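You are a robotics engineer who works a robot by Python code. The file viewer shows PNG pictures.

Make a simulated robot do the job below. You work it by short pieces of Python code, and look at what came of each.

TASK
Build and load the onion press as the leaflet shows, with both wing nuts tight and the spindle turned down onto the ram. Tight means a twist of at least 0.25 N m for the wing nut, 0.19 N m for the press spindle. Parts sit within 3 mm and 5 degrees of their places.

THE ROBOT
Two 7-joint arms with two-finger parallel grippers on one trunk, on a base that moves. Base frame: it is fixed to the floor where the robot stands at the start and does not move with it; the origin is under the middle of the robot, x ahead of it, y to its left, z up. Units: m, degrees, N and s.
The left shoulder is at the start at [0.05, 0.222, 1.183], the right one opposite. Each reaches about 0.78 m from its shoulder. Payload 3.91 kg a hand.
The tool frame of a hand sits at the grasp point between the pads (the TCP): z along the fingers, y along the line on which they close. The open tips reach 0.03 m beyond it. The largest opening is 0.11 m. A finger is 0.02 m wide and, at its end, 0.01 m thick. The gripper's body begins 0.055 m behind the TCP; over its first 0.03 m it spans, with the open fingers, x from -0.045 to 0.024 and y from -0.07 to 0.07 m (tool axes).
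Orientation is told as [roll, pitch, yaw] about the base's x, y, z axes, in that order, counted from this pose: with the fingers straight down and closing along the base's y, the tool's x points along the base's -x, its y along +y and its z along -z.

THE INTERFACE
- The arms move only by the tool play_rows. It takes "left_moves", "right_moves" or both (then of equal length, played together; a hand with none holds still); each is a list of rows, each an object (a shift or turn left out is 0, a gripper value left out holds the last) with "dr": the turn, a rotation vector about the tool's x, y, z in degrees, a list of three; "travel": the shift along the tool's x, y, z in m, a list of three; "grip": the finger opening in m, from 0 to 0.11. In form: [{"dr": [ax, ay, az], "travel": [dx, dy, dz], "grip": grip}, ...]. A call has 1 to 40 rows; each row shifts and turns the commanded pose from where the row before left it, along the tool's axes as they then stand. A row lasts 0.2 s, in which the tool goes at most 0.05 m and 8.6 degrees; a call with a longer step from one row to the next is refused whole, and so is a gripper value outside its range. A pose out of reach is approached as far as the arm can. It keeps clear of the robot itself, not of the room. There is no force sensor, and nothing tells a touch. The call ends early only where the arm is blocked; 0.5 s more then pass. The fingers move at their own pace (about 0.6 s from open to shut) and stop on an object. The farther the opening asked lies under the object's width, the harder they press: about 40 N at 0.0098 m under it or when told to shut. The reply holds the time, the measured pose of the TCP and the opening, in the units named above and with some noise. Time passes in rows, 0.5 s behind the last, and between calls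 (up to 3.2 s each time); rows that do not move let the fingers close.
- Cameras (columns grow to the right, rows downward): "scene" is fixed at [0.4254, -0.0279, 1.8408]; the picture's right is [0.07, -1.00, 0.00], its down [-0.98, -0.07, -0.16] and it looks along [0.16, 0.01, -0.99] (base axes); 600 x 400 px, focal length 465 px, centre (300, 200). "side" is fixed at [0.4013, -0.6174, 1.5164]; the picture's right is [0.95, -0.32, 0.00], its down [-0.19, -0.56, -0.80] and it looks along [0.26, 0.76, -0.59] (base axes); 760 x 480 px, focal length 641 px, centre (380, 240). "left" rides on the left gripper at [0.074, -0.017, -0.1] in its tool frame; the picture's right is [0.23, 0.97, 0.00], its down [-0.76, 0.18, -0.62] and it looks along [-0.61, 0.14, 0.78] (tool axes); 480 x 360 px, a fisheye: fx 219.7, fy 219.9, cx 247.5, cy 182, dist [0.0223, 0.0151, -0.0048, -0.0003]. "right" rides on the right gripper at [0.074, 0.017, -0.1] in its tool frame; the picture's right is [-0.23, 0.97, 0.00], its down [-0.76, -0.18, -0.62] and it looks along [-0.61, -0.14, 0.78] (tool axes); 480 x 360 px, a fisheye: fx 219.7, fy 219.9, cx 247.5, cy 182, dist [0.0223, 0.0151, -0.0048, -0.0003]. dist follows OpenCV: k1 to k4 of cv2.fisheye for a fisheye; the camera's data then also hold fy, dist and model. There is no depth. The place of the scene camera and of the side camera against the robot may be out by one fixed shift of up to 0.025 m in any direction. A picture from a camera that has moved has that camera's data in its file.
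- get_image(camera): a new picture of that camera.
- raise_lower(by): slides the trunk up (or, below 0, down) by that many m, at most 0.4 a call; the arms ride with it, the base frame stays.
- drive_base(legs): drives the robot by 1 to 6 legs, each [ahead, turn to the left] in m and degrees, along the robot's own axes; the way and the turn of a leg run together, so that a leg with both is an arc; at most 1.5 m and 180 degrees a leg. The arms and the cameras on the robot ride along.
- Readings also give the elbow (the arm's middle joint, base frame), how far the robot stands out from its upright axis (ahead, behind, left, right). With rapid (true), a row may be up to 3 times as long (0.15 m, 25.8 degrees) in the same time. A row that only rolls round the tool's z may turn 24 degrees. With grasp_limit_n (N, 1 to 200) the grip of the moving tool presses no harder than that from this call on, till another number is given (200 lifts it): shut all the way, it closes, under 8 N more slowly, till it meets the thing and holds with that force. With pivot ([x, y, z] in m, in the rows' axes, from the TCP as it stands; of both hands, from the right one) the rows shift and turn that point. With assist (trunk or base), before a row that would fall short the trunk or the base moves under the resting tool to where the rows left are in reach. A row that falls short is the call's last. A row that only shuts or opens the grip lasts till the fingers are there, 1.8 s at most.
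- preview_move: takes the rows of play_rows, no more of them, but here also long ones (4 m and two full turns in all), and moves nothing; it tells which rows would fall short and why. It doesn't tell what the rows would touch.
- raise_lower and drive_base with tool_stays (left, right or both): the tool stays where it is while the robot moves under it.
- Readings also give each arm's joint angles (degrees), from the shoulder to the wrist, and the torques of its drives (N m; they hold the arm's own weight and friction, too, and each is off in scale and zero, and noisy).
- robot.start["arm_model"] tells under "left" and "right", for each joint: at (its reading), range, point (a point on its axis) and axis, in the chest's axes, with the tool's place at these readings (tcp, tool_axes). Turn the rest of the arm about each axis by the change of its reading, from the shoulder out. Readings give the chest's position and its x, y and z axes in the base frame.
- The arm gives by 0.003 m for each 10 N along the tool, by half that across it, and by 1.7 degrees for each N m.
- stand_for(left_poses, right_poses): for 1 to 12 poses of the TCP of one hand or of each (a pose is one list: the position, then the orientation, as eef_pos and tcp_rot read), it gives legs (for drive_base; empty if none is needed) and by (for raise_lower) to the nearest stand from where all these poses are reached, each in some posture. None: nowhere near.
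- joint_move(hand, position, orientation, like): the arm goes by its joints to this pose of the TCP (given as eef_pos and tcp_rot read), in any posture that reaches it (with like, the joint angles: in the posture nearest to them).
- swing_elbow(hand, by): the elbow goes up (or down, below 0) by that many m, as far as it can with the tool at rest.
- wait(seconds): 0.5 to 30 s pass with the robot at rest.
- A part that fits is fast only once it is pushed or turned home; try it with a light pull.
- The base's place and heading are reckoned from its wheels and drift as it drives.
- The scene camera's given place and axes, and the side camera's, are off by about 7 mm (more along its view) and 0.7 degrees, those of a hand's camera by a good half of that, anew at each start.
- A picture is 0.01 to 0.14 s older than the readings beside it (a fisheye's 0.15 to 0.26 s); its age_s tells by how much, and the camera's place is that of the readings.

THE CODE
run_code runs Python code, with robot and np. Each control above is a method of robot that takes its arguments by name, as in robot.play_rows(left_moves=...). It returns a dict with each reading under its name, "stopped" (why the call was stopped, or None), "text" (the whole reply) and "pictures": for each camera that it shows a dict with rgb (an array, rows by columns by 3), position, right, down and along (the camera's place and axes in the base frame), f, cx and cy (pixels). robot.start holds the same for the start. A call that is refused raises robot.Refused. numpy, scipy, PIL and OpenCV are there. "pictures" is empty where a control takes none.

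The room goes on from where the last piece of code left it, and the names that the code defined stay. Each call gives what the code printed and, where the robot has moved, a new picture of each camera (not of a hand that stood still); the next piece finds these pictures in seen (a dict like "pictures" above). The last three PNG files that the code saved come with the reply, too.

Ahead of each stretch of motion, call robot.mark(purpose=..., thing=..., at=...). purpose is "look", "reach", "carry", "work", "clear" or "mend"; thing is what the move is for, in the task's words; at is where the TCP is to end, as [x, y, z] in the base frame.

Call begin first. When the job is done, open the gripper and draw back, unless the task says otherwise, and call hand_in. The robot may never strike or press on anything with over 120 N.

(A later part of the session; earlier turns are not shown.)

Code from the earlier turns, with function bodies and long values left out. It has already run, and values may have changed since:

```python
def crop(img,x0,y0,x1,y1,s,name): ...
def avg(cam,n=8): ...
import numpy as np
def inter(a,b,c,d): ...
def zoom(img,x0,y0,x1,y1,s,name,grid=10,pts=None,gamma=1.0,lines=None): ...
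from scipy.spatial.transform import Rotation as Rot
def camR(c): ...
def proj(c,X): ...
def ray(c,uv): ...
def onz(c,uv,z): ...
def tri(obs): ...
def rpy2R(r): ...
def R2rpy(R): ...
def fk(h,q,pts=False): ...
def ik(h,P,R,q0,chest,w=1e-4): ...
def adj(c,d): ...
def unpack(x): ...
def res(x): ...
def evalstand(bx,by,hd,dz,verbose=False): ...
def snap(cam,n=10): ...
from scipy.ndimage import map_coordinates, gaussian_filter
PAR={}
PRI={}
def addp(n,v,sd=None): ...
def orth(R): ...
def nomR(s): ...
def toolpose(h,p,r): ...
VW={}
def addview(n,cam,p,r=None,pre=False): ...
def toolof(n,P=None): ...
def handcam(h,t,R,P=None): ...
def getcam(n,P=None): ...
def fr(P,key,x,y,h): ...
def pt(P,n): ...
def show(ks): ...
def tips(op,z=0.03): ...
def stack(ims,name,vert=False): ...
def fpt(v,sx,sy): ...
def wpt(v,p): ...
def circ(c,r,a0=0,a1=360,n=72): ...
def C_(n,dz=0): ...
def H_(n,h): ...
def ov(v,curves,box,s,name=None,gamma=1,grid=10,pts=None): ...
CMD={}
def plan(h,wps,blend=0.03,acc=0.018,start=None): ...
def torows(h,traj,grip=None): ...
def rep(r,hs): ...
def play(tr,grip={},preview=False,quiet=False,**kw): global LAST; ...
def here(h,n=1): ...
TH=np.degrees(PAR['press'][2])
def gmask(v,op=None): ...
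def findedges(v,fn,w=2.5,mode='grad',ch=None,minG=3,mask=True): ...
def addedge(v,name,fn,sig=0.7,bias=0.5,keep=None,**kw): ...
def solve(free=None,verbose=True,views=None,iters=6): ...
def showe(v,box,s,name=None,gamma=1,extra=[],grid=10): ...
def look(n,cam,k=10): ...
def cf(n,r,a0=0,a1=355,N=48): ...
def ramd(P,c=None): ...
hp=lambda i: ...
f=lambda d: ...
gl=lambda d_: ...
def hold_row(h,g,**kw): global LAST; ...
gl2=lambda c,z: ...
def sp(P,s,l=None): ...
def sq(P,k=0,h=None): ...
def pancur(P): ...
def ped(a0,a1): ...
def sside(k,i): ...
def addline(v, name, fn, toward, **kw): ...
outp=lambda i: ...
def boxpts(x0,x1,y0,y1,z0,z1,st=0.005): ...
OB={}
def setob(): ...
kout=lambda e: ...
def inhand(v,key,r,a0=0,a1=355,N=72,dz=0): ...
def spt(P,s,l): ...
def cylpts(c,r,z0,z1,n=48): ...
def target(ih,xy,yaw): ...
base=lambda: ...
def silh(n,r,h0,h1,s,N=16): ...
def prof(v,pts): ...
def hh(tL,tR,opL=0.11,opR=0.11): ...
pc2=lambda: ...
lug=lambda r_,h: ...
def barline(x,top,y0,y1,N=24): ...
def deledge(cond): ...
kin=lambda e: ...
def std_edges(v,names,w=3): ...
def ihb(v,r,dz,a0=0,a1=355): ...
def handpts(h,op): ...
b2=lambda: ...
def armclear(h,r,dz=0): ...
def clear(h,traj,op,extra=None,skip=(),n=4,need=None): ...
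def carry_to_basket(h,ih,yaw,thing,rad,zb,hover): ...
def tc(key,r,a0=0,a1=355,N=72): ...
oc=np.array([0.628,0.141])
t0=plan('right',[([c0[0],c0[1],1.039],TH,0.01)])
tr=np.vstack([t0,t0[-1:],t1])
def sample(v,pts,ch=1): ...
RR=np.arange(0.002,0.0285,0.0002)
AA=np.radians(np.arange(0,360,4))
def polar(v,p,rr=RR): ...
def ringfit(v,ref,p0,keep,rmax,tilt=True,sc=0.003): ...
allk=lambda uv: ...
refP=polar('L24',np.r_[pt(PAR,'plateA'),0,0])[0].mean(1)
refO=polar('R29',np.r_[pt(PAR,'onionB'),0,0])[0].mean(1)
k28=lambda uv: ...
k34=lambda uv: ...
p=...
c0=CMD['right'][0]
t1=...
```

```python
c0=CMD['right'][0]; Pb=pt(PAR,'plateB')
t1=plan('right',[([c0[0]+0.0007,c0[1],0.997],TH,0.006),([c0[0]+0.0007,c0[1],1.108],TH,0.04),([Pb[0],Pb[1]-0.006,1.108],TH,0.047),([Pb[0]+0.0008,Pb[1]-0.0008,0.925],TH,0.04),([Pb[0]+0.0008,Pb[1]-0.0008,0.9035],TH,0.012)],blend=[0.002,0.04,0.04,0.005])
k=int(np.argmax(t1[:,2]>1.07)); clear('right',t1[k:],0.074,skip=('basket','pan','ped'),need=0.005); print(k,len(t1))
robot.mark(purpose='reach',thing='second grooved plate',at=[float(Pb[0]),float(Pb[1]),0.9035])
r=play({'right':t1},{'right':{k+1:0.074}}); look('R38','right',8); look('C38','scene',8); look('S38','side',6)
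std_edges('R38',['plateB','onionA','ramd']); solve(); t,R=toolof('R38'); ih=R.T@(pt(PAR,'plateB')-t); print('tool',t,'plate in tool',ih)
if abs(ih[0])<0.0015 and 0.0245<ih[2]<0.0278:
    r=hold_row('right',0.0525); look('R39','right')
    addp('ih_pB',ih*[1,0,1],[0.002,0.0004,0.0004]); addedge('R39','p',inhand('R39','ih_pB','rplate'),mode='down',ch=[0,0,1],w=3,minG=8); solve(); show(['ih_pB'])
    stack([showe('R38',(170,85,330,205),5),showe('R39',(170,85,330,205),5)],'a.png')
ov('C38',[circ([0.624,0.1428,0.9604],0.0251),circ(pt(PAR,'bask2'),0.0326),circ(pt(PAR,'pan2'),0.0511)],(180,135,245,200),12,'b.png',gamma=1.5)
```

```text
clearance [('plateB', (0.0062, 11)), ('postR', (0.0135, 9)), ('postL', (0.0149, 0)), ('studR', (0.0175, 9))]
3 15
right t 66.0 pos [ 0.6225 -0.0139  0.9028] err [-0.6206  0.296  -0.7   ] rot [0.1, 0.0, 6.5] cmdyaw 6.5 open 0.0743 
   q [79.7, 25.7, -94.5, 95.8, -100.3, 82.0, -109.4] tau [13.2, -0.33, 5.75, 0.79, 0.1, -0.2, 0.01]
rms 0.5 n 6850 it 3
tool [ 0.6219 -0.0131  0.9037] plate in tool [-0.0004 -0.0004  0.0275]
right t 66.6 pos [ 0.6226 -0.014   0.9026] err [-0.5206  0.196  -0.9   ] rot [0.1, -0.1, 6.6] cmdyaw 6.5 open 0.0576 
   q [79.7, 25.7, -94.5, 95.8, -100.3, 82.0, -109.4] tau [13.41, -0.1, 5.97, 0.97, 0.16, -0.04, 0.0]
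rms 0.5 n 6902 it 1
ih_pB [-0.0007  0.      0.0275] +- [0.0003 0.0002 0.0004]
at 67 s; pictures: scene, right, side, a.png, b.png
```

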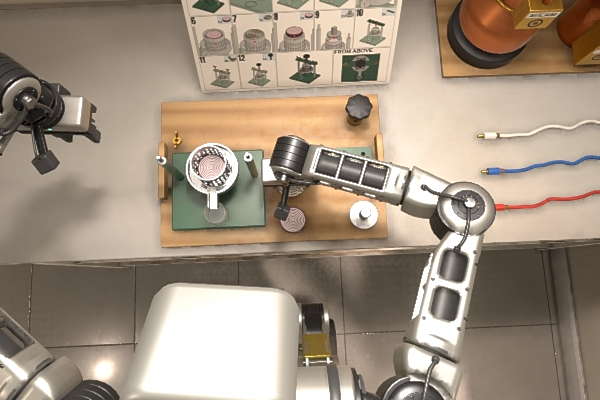

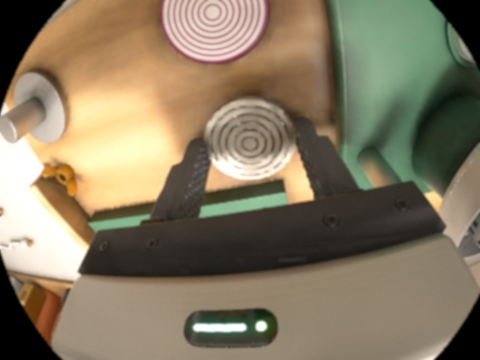

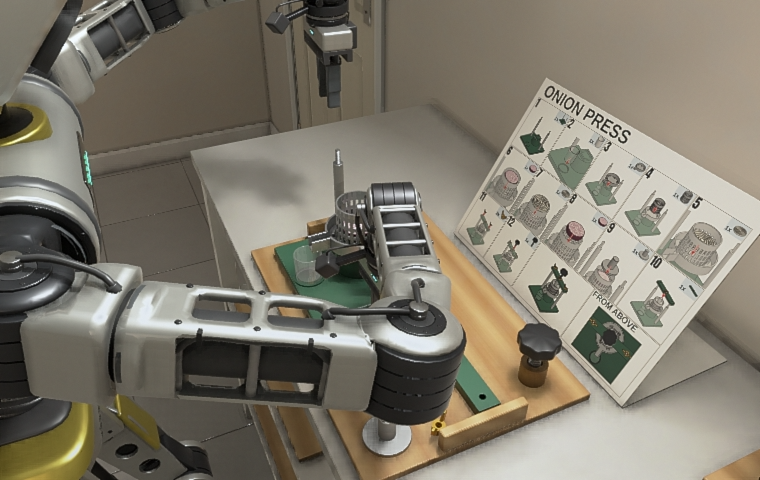

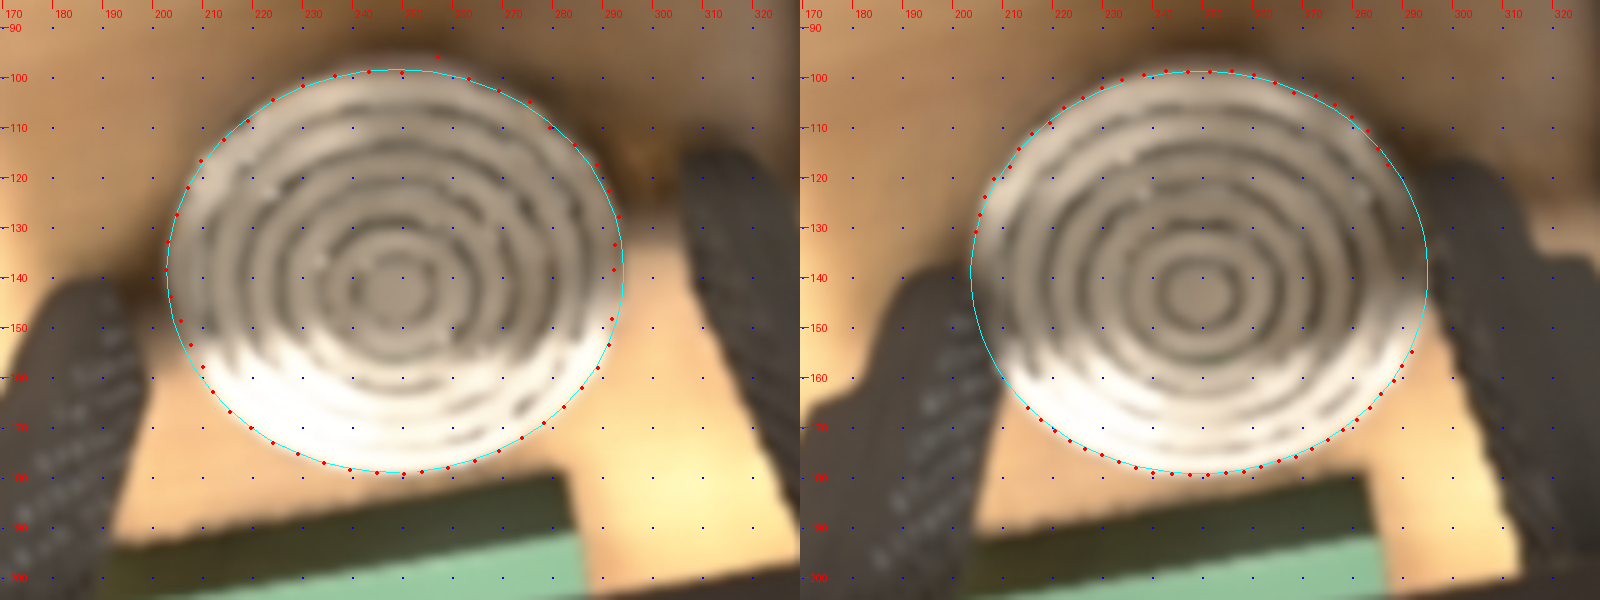

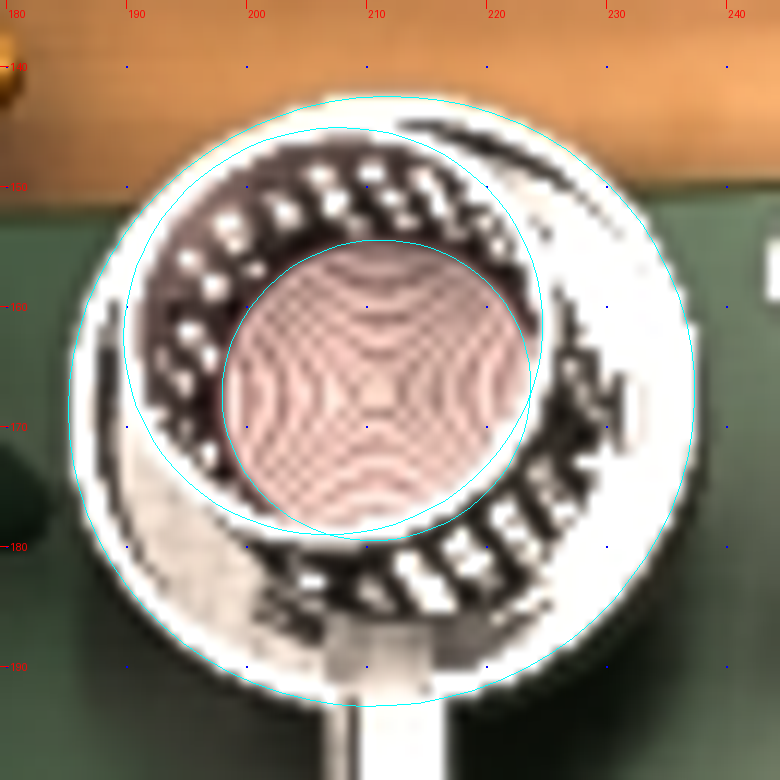

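```python
OB.pop('plateB',None); BC=np.array([0.6241,0.1425])
def to_basket(ih,yaw,thing,rad,zb,hover,via=None,op=None):
    h='right'; c0=CMD[h][0]; T=target(ih,BC,yaw)
    w=[([c0[0],c0[1],1.11],yaw,0.042)] if via is None else via
    t1=plan(h,w+[([*T,1.11],yaw,0.047),([*T,hover],yaw,0.02)],blend=0.04)
    clear(h,t1,op or 2*rad,extra=cylpts([0,0],rad,0.022,zb),n=5,need=0.002)
    robot.mark(purpose='carry',thing=thing,at=[float(T[0]),float(T[1]),1.034])
    return play({h:t1})
def check_hover(v,ihkey,rkey,others,ch):
    look(v,'right'); std_edges(v,others+['shR','studR','postR','postL'])
    addedge(v,'pan2',cf('pan2','rpan',N=96),mode='down',ch=[0,0,1],w=2.5,minG=8,keep=lambda e:((e[:,1]<114)&(e[:,0]>250)))
    addp(ihkey+'2',PAR[ihkey],[0.002,0.0004,0.0006]); addedge(v,'p',inhand(v,ihkey+'2',rkey),mode='down',ch=ch,w=3,minG=8)
    solve(); show([ihkey,ihkey+'2']); t,R=toolof(v); oc=t+R@PAR[ihkey+'2']; print('tool',t,'part',oc); return oc
r=to_basket(PAR['ih_pB'],TH,'second grooved plate',0.03,0.035,1.0405)
oc=check_hover('R40','ih_pB','rplate',['onionA','bush'],[0,0,1])
showe('R40',(180,45,320,195),6,'a.png',extra=[circ(pt(PAR,'bask2'),0.0343),circ(pt(PAR,'bask2'),0.0312)])
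```

```text
clearance [('basket', (0.0048, 12)), ('bar13', (0.008, 1)), ('bar14', (0.008, 1)), ('bar12', (0.0104, 0)), ('postR', (0.014, 2))]
right t 69.5 pos [0.622  0.142  1.0416] err [-1.4409 -0.3947  1.1   ] rot [0.1, -0.1, 6.5] cmdyaw 6.5 open 0.0576 
   q [94.0, -3.6, -86.6, 68.9, -87.4, 94.2, -107.7] tau [14.83, 0.82, 5.42, 0.38, 0.14, -0.15, 0.05]
R40 studR no edge
rms 0.51 n 7119 it 4
ih_pB [-0.0007  0.0001  0.0275] +- [0.0003 0.0002 0.0004]
ih_pB2 [-0.0002  0.0002  0.0272] +- [0.0004 0.0002 0.0006]
tool [0.6227 0.1428 1.0443] part [0.6229 0.1429 1.017 ]
at 70 s; pictures: scene, right, side, a.png
```

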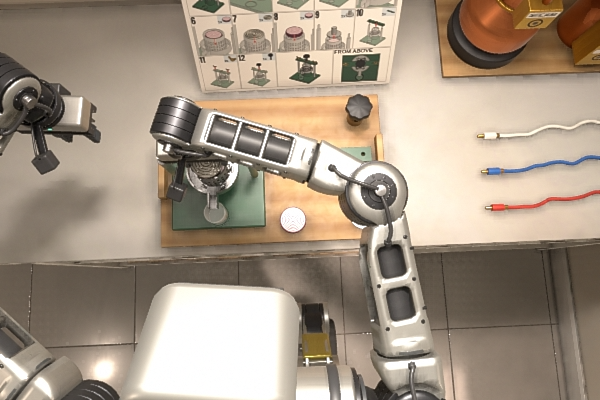

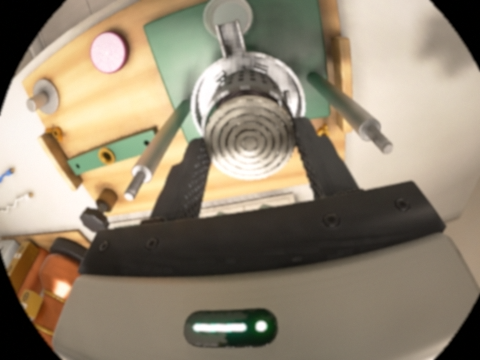

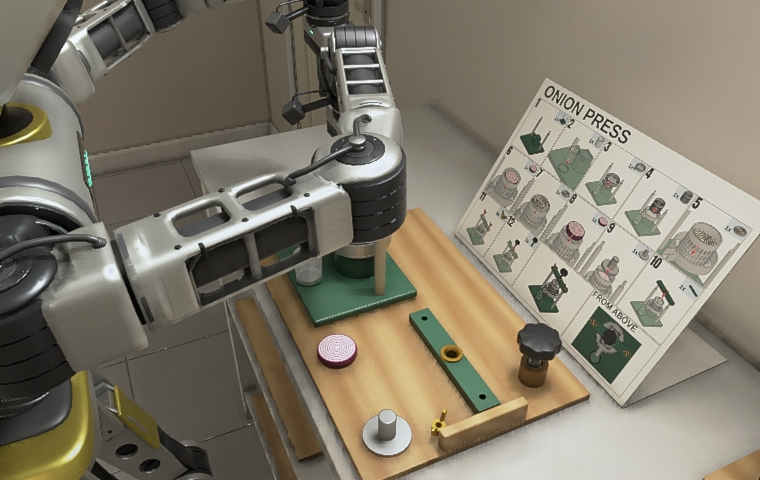

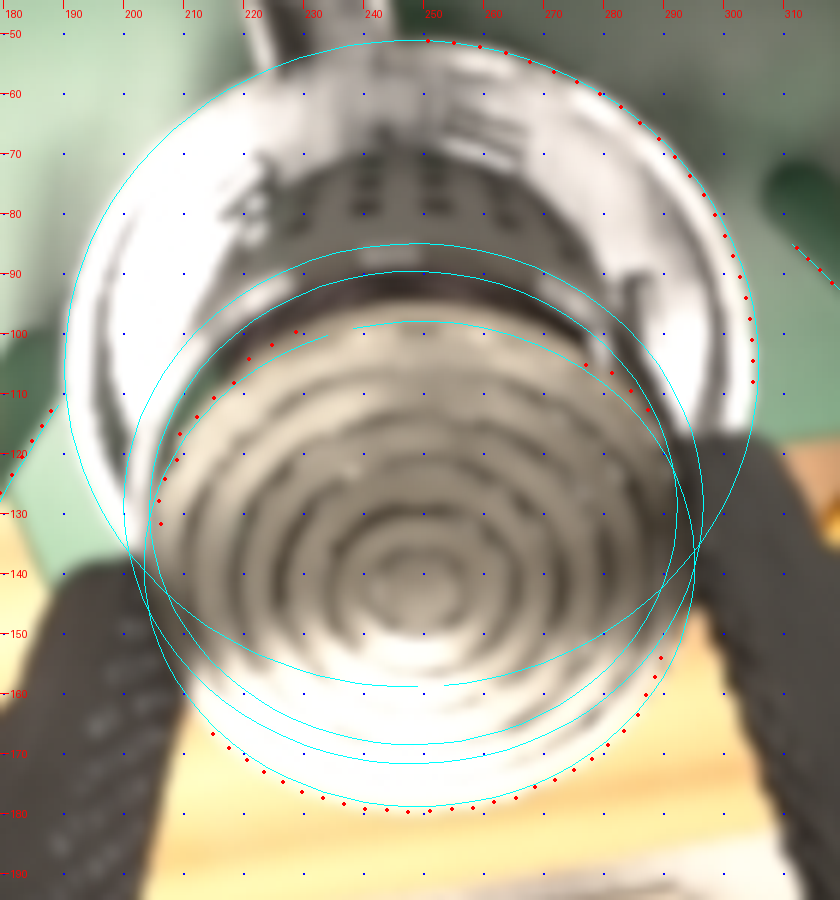

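```python
PRI['v_R40'][1][:3]=0.002; deledge(lambda v,n:(v,n)==('R40','p'))
c0=CMD['right'][0]; T2=c0[:2]+[0.0005,0.0001]
r=play({'right':plan('right',[([*T2,1.0336],TH,0.003)])})
v='R41'; look(v,'right'); std_edges(v,['onionA','bush','shR','studR','postR','postL'])
addedge(v,'pan2',cf('pan2','rpan',N=96),mode='down',ch=[0,0,1],w=2.5,minG=8,keep=lambda e:((e[:,1]<114)&(e[:,0]>250)))
solve(); t,R=toolof(v); print('tool',t,'plate',t+R@PAR['ih_pB'],'basket',pt(PAR,'bask2'))
stack([ov(v,[],(180,45,320,195),5),ov(v,[circ(pt(PAR,'bask2'),0.0343),circ(pt(PAR,'bask2'),0.0312)],(180,45,320,195),5)],'a.png')
```

```text
right t 70.6 pos [0.6241 0.1437 1.034 ] err [0.1591 1.2053 0.4   ] rot [0.1, -0.1, 6.5] cmdyaw 6.5 open 0.0576 
   q [93.3, -3.8, -87.2, 68.6, -87.9, 93.5, -108.0] tau [14.09, 0.4, 5.57, -0.06, 0.19, -0.05, -0.08]
rms 0.49 n 7293 it 2
tool [0.6233 0.1431 1.0348] plate [0.624  0.1432 1.0074] basket [0.6241 0.1423 1.0006]
at 71 s; pictures: scene, right, side, a.png
```

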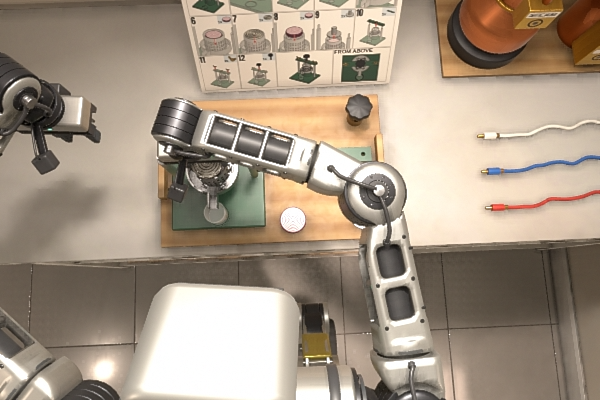

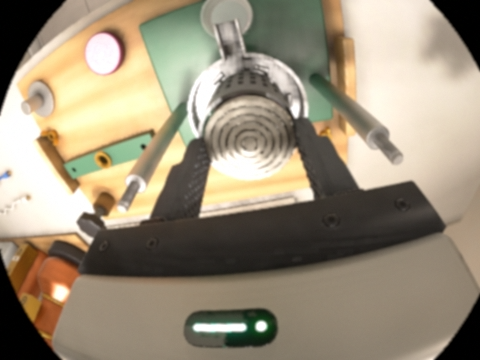

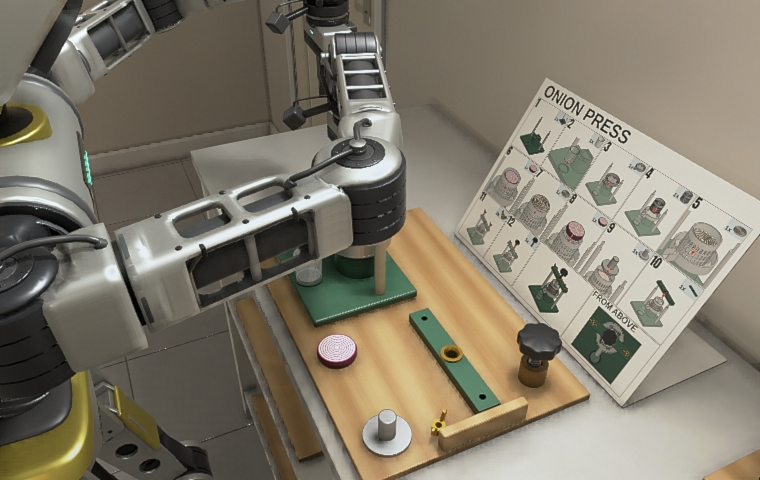

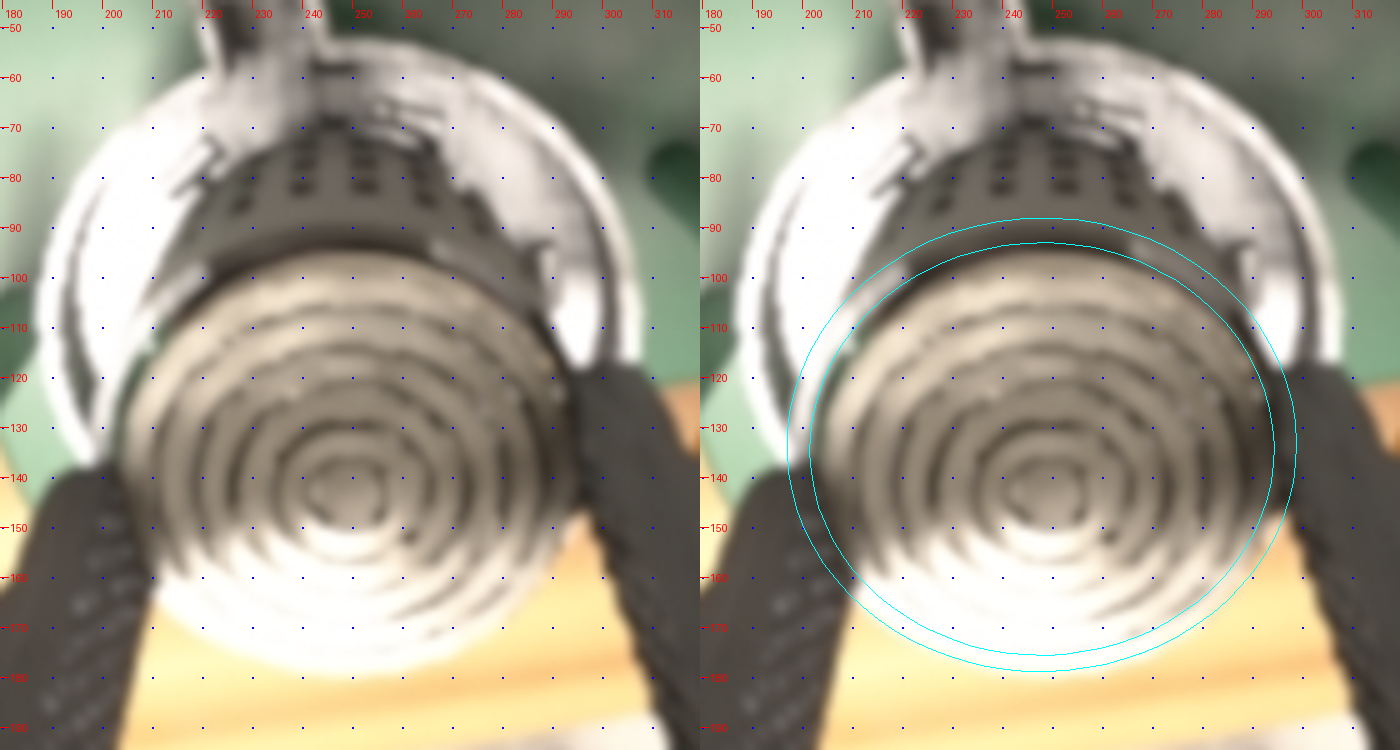

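```python
robot.mark(purpose='clear',thing='second grooved plate',at=[float(T2[0]),float(T2[1]),1.033])
t1=np.tile(np.r_[T2+[0,-0.0006],1.033,0,0,TH],(5,1))
r=play({'right':t1},{'right':{2:0.07}}); v='R42'; look(v,'right'); look('C42','scene',6); std_edges(v,['onionA','bush','shR','studR','postR','postL']); solve()
stack([ov(v,[],(180,45,320,195),5),ov(v,[circ([*BC,0.9675],0.0295),circ([*BC,0.9675],0.002),circ(pt(PAR,'bask2'),0.0315)],(180,45,320,195),5)],'a.png')
k34=lambda uv:uv[...,1]>98+((uv[...,0]-249)/25)**2*6
_=ringfit(v,refP,[*BC,0.9675,0,0],k34,0.026); _=ringfit(v,refP,[*BC,0.9675,0,0],k34,0.026,False)
```

```text
right t 71.9 pos [0.6247 0.1436 1.0343] err [0.7591 1.7053 1.3   ] rot [0.1, -0.1, 6.5] cmdyaw 6.5 open 0.0696 
   q [93.3, -3.6, -87.2, 68.9, -87.9, 93.5, -107.9] tau [14.63, 0.1, 5.73, -0.15, 0.13, -0.11, 0.0]
rms 0.49 n 7475 it 2
R42 corr 0.762 [0.6228 0.143  0.9674] [-2.1254 -3.0297]
R42 corr 0.748 [0.6223 0.143  0.969 ] []
at 72 s; pictures: scene, right, side, a.png
```

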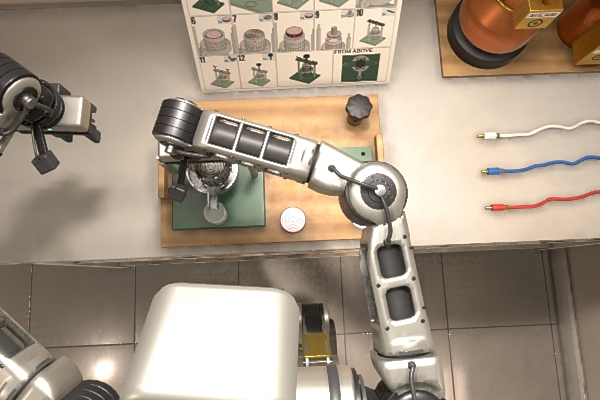

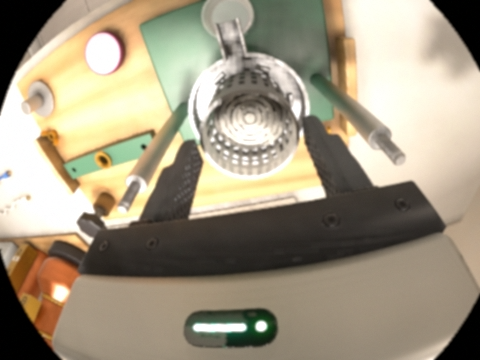

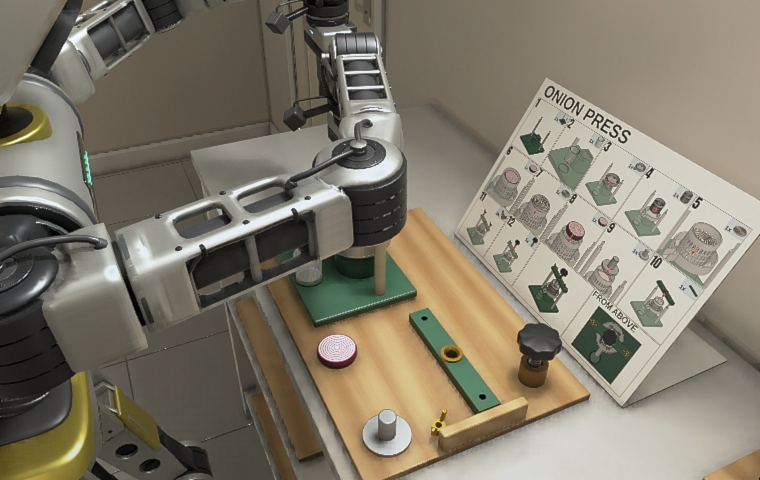

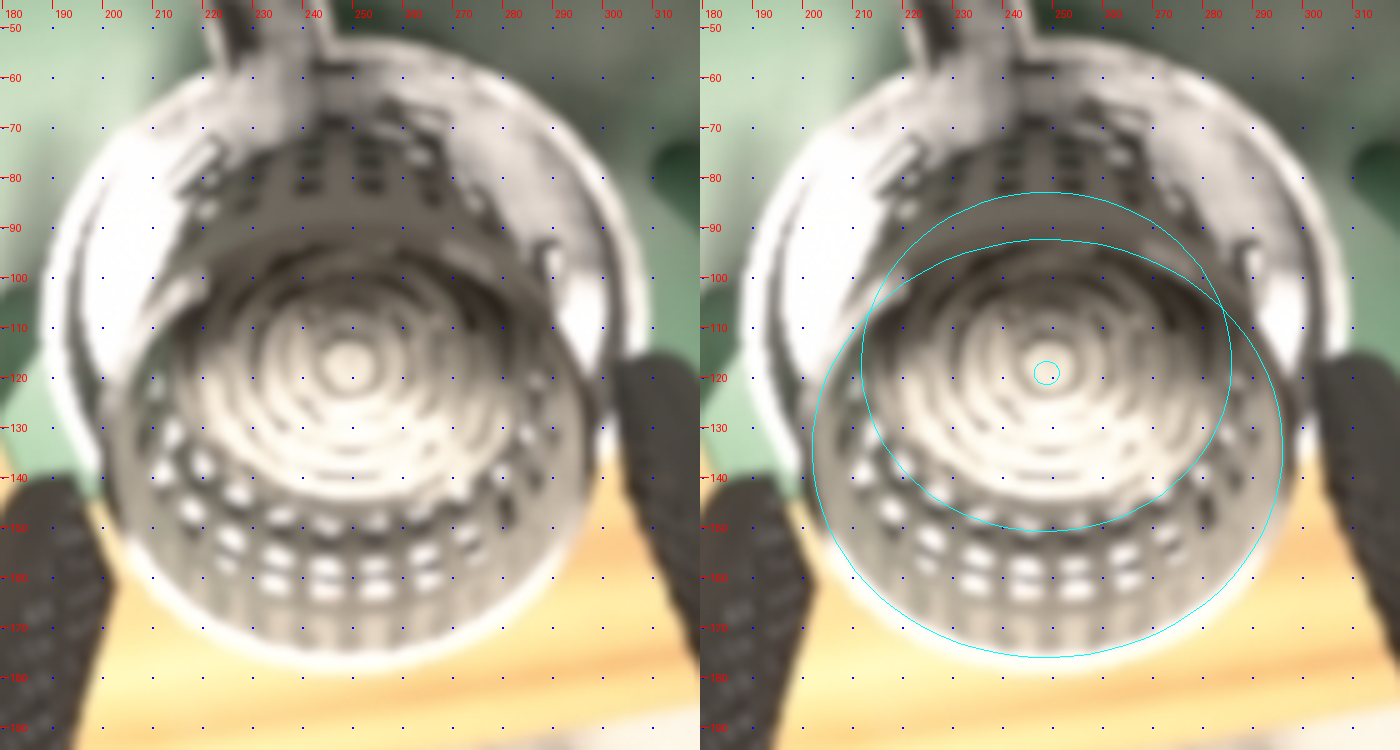

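```python
c0=CMD['right'][0]; Oa=pt(PAR,'onionA')
t1=plan('right',[([c0[0],c0[1],1.10],TH,0.04),([Oa[0]+0.005,Oa[1]+0.02,1.09],TH,0.047),([Oa[0]+0.0005,Oa[1]-0.0005,0.96],TH,0.045),([Oa[0]+0.0005,Oa[1]-0.0005,0.906],TH,0.02)],blend=[0.03,0.05,0.02])
clear('right',t1,0.07,skip=('basket',),need=0.004)
robot.mark(purpose='reach',thing='second onion slice',at=[float(Oa[0]),float(Oa[1]),0.906])
r=play({'right':t1}); look('R43','right',8); look('C43','scene',8); look('S43','side',6); PRI['v_R43'][1][:3]=0.001
std_edges('R43',['onionA','ramd']); solve(); t,R=toolof('R43'); ih=R.T@(pt(PAR,'onionA')-t); print('tool',t,'onion in tool',ih)
if abs(ih[0])<0.0012 and 0.022<ih[2]<0.026:
    r=hold_row('right',0.0505); look('R44','right')
    addp('ih_oA',ih*[1,0,1],[0.002,0.0004,0.0004]); addedge('R44','p',inhand('R44','ih_oA','ronion'),mode='down',ch=[0,1,0],w=3,minG=8); solve(); show(['ih_oA'])
    stack([showe('R43',(170,85,330,205),5),showe('R44',(170,85,330,205),5)],'a.png')
ov('C43',[circ([0.624,0.1428,0.968],0.0295),circ([0.624,0.1428,0.968],0.002),circ(pt(PAR,'bask2'),0.0326),circ(pt(PAR,'pan2'),0.0511)],(180,135,245,200),12,'b.png',gamma=1.5)
```

```text
clearance [('onionA', (0.0065, 11)), ('postR', (0.0161, 0)), ('postL', (0.0182, 0)), ('studR', (0.0182, 2))]
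right t 74.7 pos [ 0.5423 -0.0221  0.9057] err [-1.0206  0.8726 -0.3   ] rot [0.1, -0.1, 6.6] cmdyaw 6.5 open 0.0696 
   q [79.1, 30.0, -96.2, 114.6, -103.5, 83.4, -94.7] tau [12.38, -0.76, 5.96, 1.77, 0.18, -0.08, 0.08]
rms 0.49 n 7560 it 2
tool [ 0.5417 -0.0217  0.9073] onion in tool [-0.001  -0.001   0.0254]
right t 75.3 pos [ 0.5427 -0.0219  0.9063] err [-0.6206  1.0726  0.3   ] rot [0.1, -0.1, 6.6] cmdyaw 6.5 open 0.0545 
   q [79.2, 30.0, -96.1, 114.6, -103.5, 83.5, -94.7] tau [11.54, -0.27, 5.48, 1.31, 0.09, -0.12, 0.06]
rms 0.49 n 7620 it 1
ih_oA [-0.0013 -0.0001  0.0254] +- [0.0003 0.0001 0.0004]
at 75 s; pictures: scene, right, side, a.png, b.png
```

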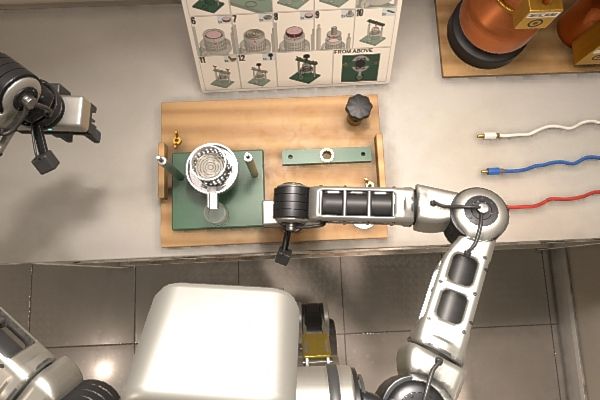

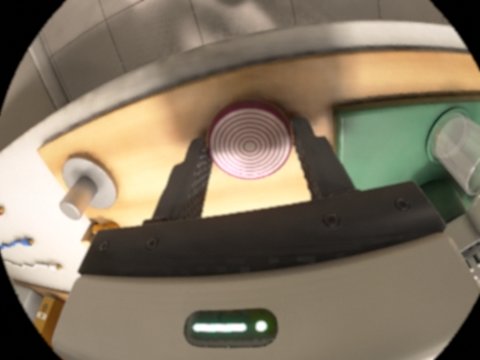

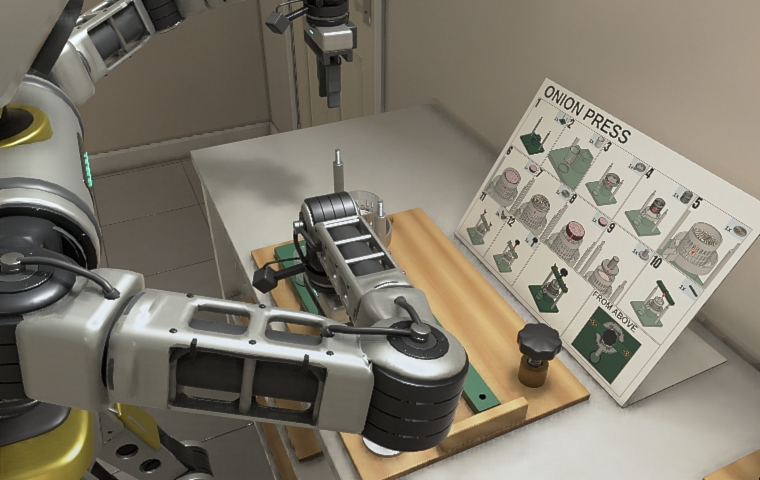

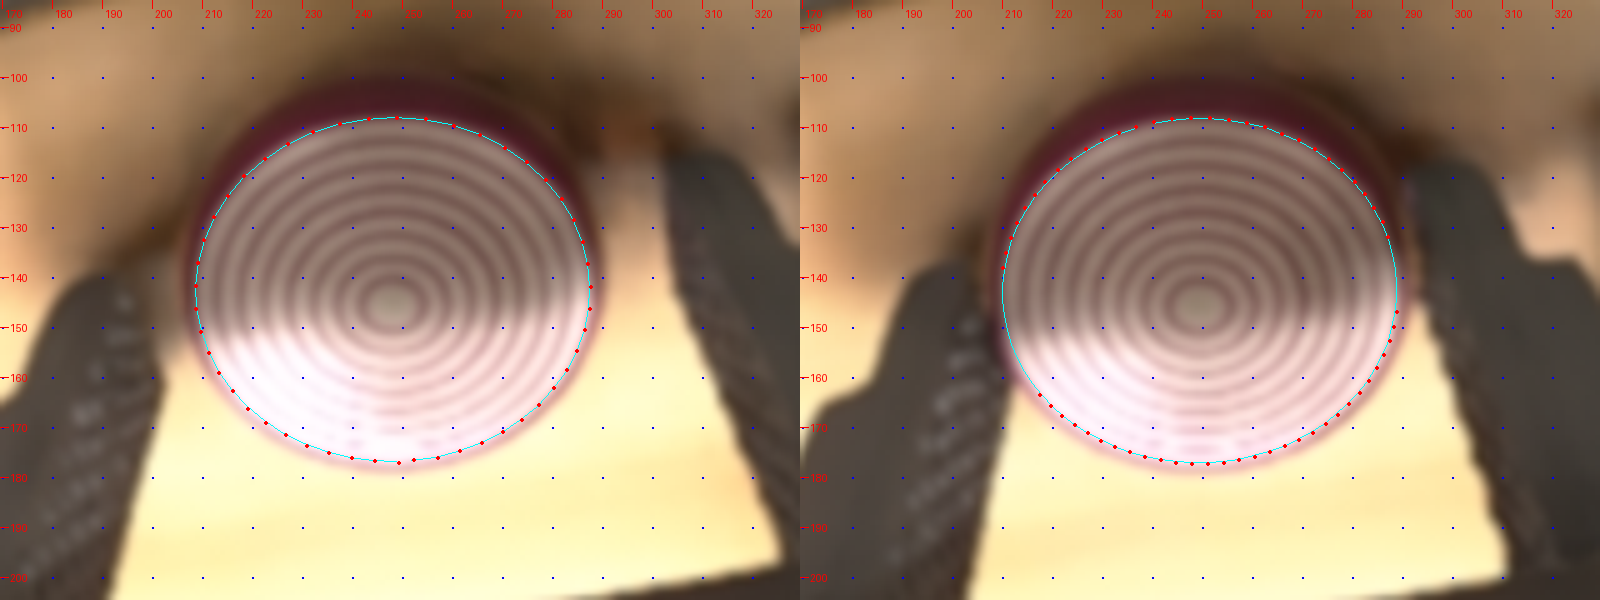

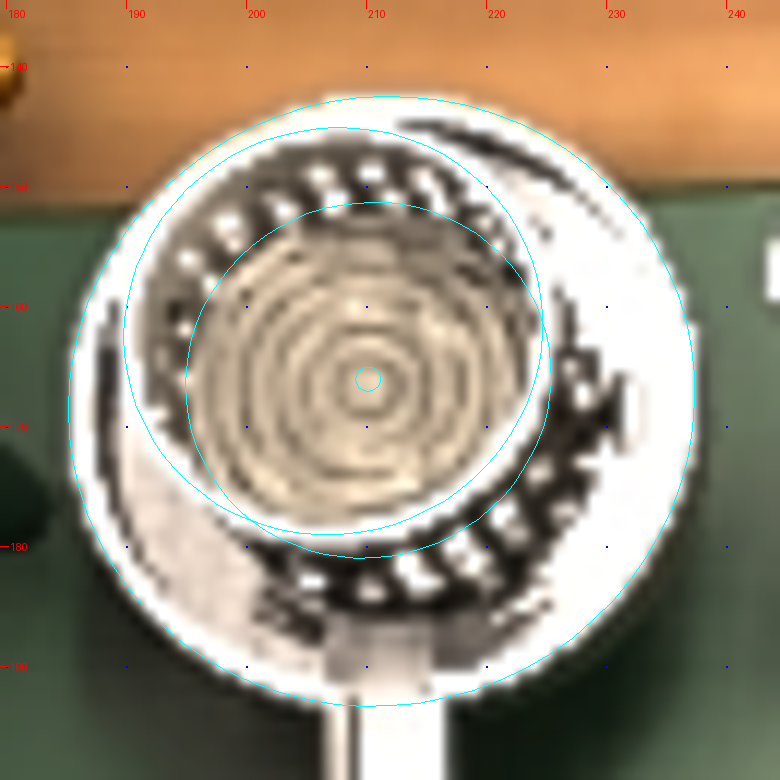

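```python
OB.pop('onionA',None); c0=CMD['right'][0]
def to_basket(ih,yaw,thing,rad,zb,hover,via,top=1.11,op=None,z0=0.022):
    h='right'; T=target(ih,BC,yaw)
    t1=plan(h,via+[([*T,top],yaw,0.045),([*T,hover],yaw,0.014)],blend=0.04)
    clear(h,t1,op or 2*rad,extra=cylpts([0,0],rad,z0,zb),n=5,need=0.002)
    robot.mark(purpose='carry',thing=thing,at=[float(T[0]),float(T[1]),1.034])
    return play({h:t1})
PAR['ih_oA'][0]=-0.001
r=to_basket(PAR['ih_oA'],TH,'second onion slice',0.028,0.039,1.0435,[([c0[0],c0[1],0.98],TH,0.04),([0.555,0.075,1.08],TH,0.047)],top=1.08)
oc=check_hover('R45','ih_oA','ronion',['bush'],[0,1,0])
showe('R45',(180,45,320,195),6,'a.png',extra=[circ(pt(PAR,'bask2'),0.0343),circ(pt(PAR,'bask2'),0.0312)])
```

```text
clearance [('basket', (0.0038, 10)), ('studR', (0.0215, 7)), ('postR', (0.0254, 10)), ('postL', (0.026, 10)), ('studL', (0.0284, 9))]
right t 77.9 pos [0.6237 0.142  1.0432] err [ 0.6062 -0.4979 -0.3   ] rot [0.1, -0.1, 6.5] cmdyaw 6.5 open 0.0545 
   q [93.4, -3.7, -85.8, 68.7, -88.3, 94.9, -107.9] tau [14.42, 0.59, 5.72, 0.22, 0.13, -0.11, 0.01]
rms 0.49 n 7847 it 2
ih_oA [-0.0013 -0.0001  0.0254] +- [0.0003 0.0001 0.0004]
ih_oA2 [-0.0013 -0.0001  0.0253] +- [0.0004 0.0001 0.0006]
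tool [0.6229 0.1424 1.0438] part [0.6243 0.1424 1.0185]
at 78 s; pictures: scene, right, side, a.png
```

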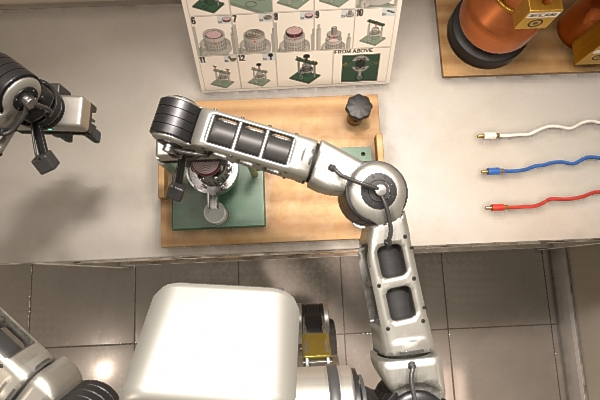

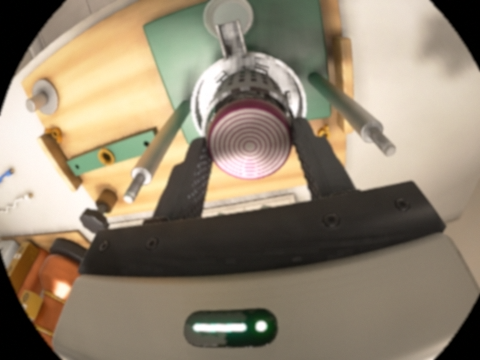

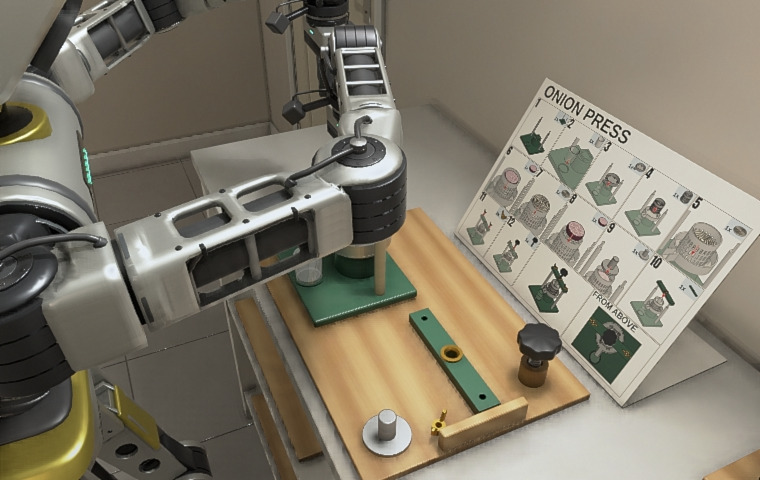

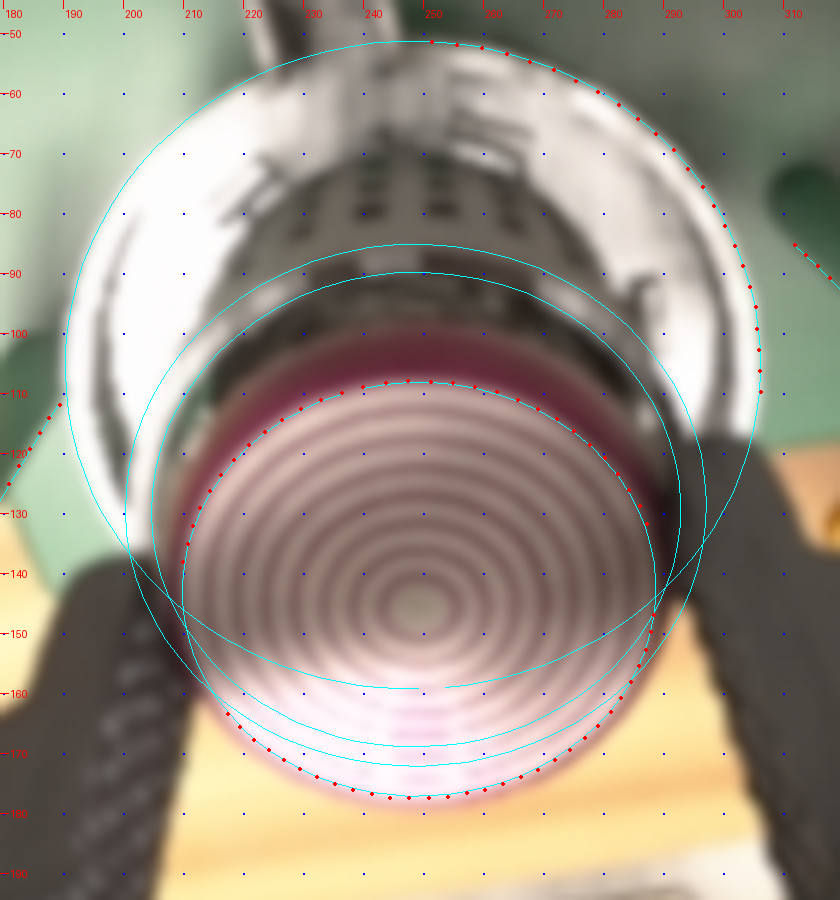

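```python
c0=CMD['right'][0]; T2=c0[:2]+[-0.0008,0.0]
t1=plan('right',[([*T2,1.0338],TH,0.004)]); n=len(t1)
r=play({'right':t1})
robot.mark(purpose='clear',thing='second onion slice',at=[float(T2[0]),float(T2[1]),1.034])
r=play({'right':here('right',3)},{'right':{0:0.066}}); v='R46'; look(v,'right'); look('C46','scene',6); std_edges(v,['bush','shR','studR','postR','postL']); solve()
stack([ov(v,[],(180,45,320,195),5),ov(v,[circ([*BC,0.982],0.0251),circ([*BC,0.982],0.002),circ(pt(PAR,'bask2'),0.0315)],(180,45,320,195),5)],'a.png')
for d in([0,0],[0.002,0],[-0.002,0],[0,0.002],[0,-0.002]): _=ringfit(v,refO,[*(BC+d),0.982,0,0],k34,0.023,False)
```

```text
right t 78.8 pos [0.6213 0.1409 1.0343] err [-0.9938 -1.5979  0.5   ] rot [0.1, 0.0, 6.6] cmdyaw 6.5 open 0.0545 
   q [92.5, -3.5, -86.4, 69.4, -88.9, 94.1, -107.5] tau [14.31, 0.77, 5.64, 0.09, 0.09, -0.11, -0.02]
right t 79.8 pos [0.6214 0.1409 1.0342] err [-0.8938 -1.5979  0.4   ] rot [0.1, 0.0, 6.6] cmdyaw 6.5 open 0.0659 
   q [92.5, -3.5, -86.4, 69.4, -88.9, 94.1, -107.6] tau [14.22, -0.39, 6.1, 0.21, 0.16, -0.08, 0.01]
rms 0.49 n 7977 it 2
R46 corr 0.268 [0.625  0.1435 0.9823] []
R46 corr 0.268 [0.625  0.1435 0.9823] []
R46 corr 0.261 [0.6229 0.1437 0.982 ] []
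R46 corr 0.268 [0.625  0.1435 0.9823] []
R46 corr 0.862 [0.6241 0.1404 0.9817] []
at 80 s; pictures: scene, right, side, a.png
```

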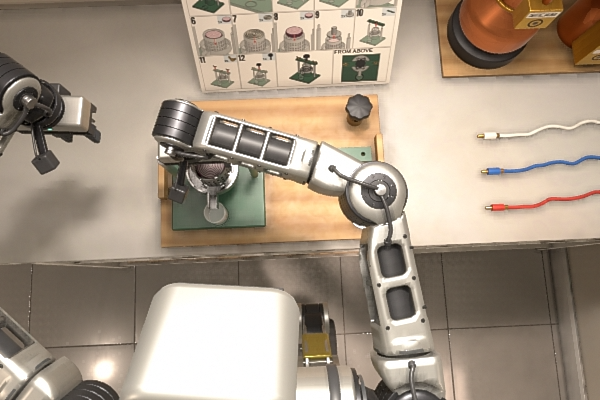

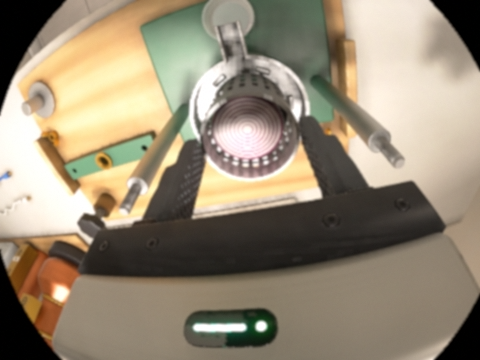

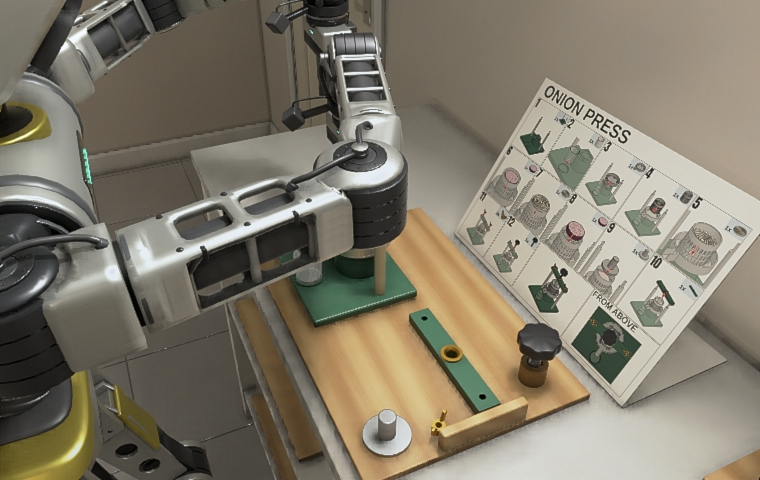

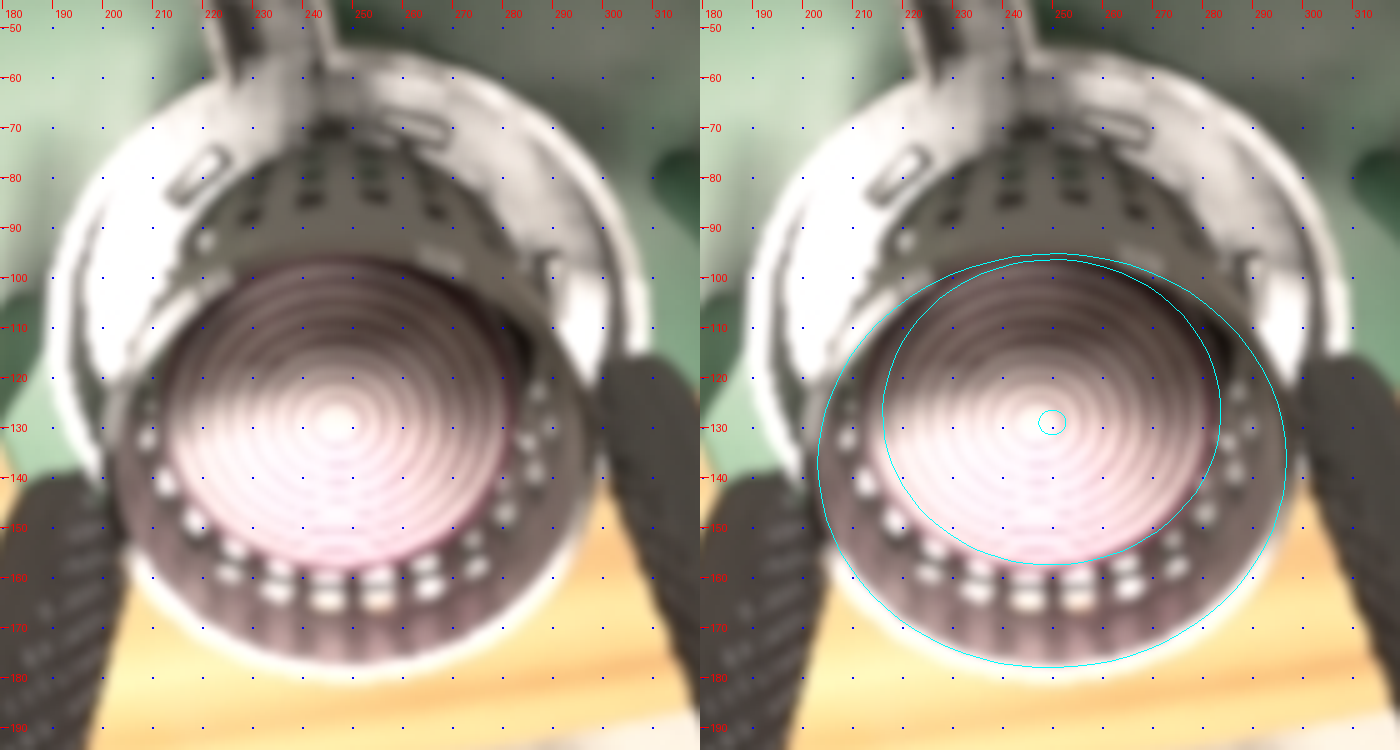

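```python
c0=CMD['right'][0]; oc=np.array([0.6241,0.1408])
robot.mark(purpose='mend',thing='second onion slice',at=[0.6238,0.1428,1.012])
t0=here('right',2); t0[:,2]+=0.003
t1=plan('right',[([*oc,1.033],TH,0.005),([*oc,1.019],TH,0.01),([*oc,1.0113],TH,0.004)],blend=0.002,start=t0[-1])
r=play({'right':np.vstack([t0,t1])},{'right':{1:0.004}}); look('R47','right',10); std_edges('R47',['postR','postL','shR']); solve(); a_=toolof('R47')[0]; print(a_)
c0=CMD['right'][0]
r=play({'right':plan('right',[([c0[0]-0.0005,c0[1]+0.0026,c0[2]],TH,0.0012)])}); look('R48','right',10); std_edges('R48',['postR','postL','shR']); solve(); print(toolof('R48')[0]-a_)
ex=[circ([0.624,0.1428,0.9817],0.0251)]
stack([ov('R47',ex,(180,70,320,215),6,gamma=0.6),ov('R48',ex,(180,70,320,215),6,gamma=0.6)],'a.png')
```

```text
right t 81.8 pos [0.6239 0.1408 1.014 ] err [-0.2  0.   2.7] rot [0.1, -0.1, 6.6] cmdyaw 6.5 open 0.0043 
   q [90.7, -3.2, -87.8, 69.5, -90.2, 92.2, -107.8] tau [11.79, 0.55, 4.39, 0.06, 0.09, -0.32, 0.02]
rms 0.49 n 8061 it 2
[0.6234 0.1411 1.0149]
right t 82.6 pos [0.6238 0.1419 1.0142] err [ 0.2 -1.5  2.9] rot [0.0, -0.1, 6.5] cmdyaw 6.5 open 0.0043 
   q [90.7, -3.7, -87.8, 68.9, -90.2, 92.2, -107.9] tau [12.38, -1.46, 3.91, -0.46, 0.18, -0.45, -0.07]
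rms 0.49 n 8148 it 2
[ 0.0001  0.0009 -0.0002]
at 83 s; pictures: scene, right, side, a.png
```

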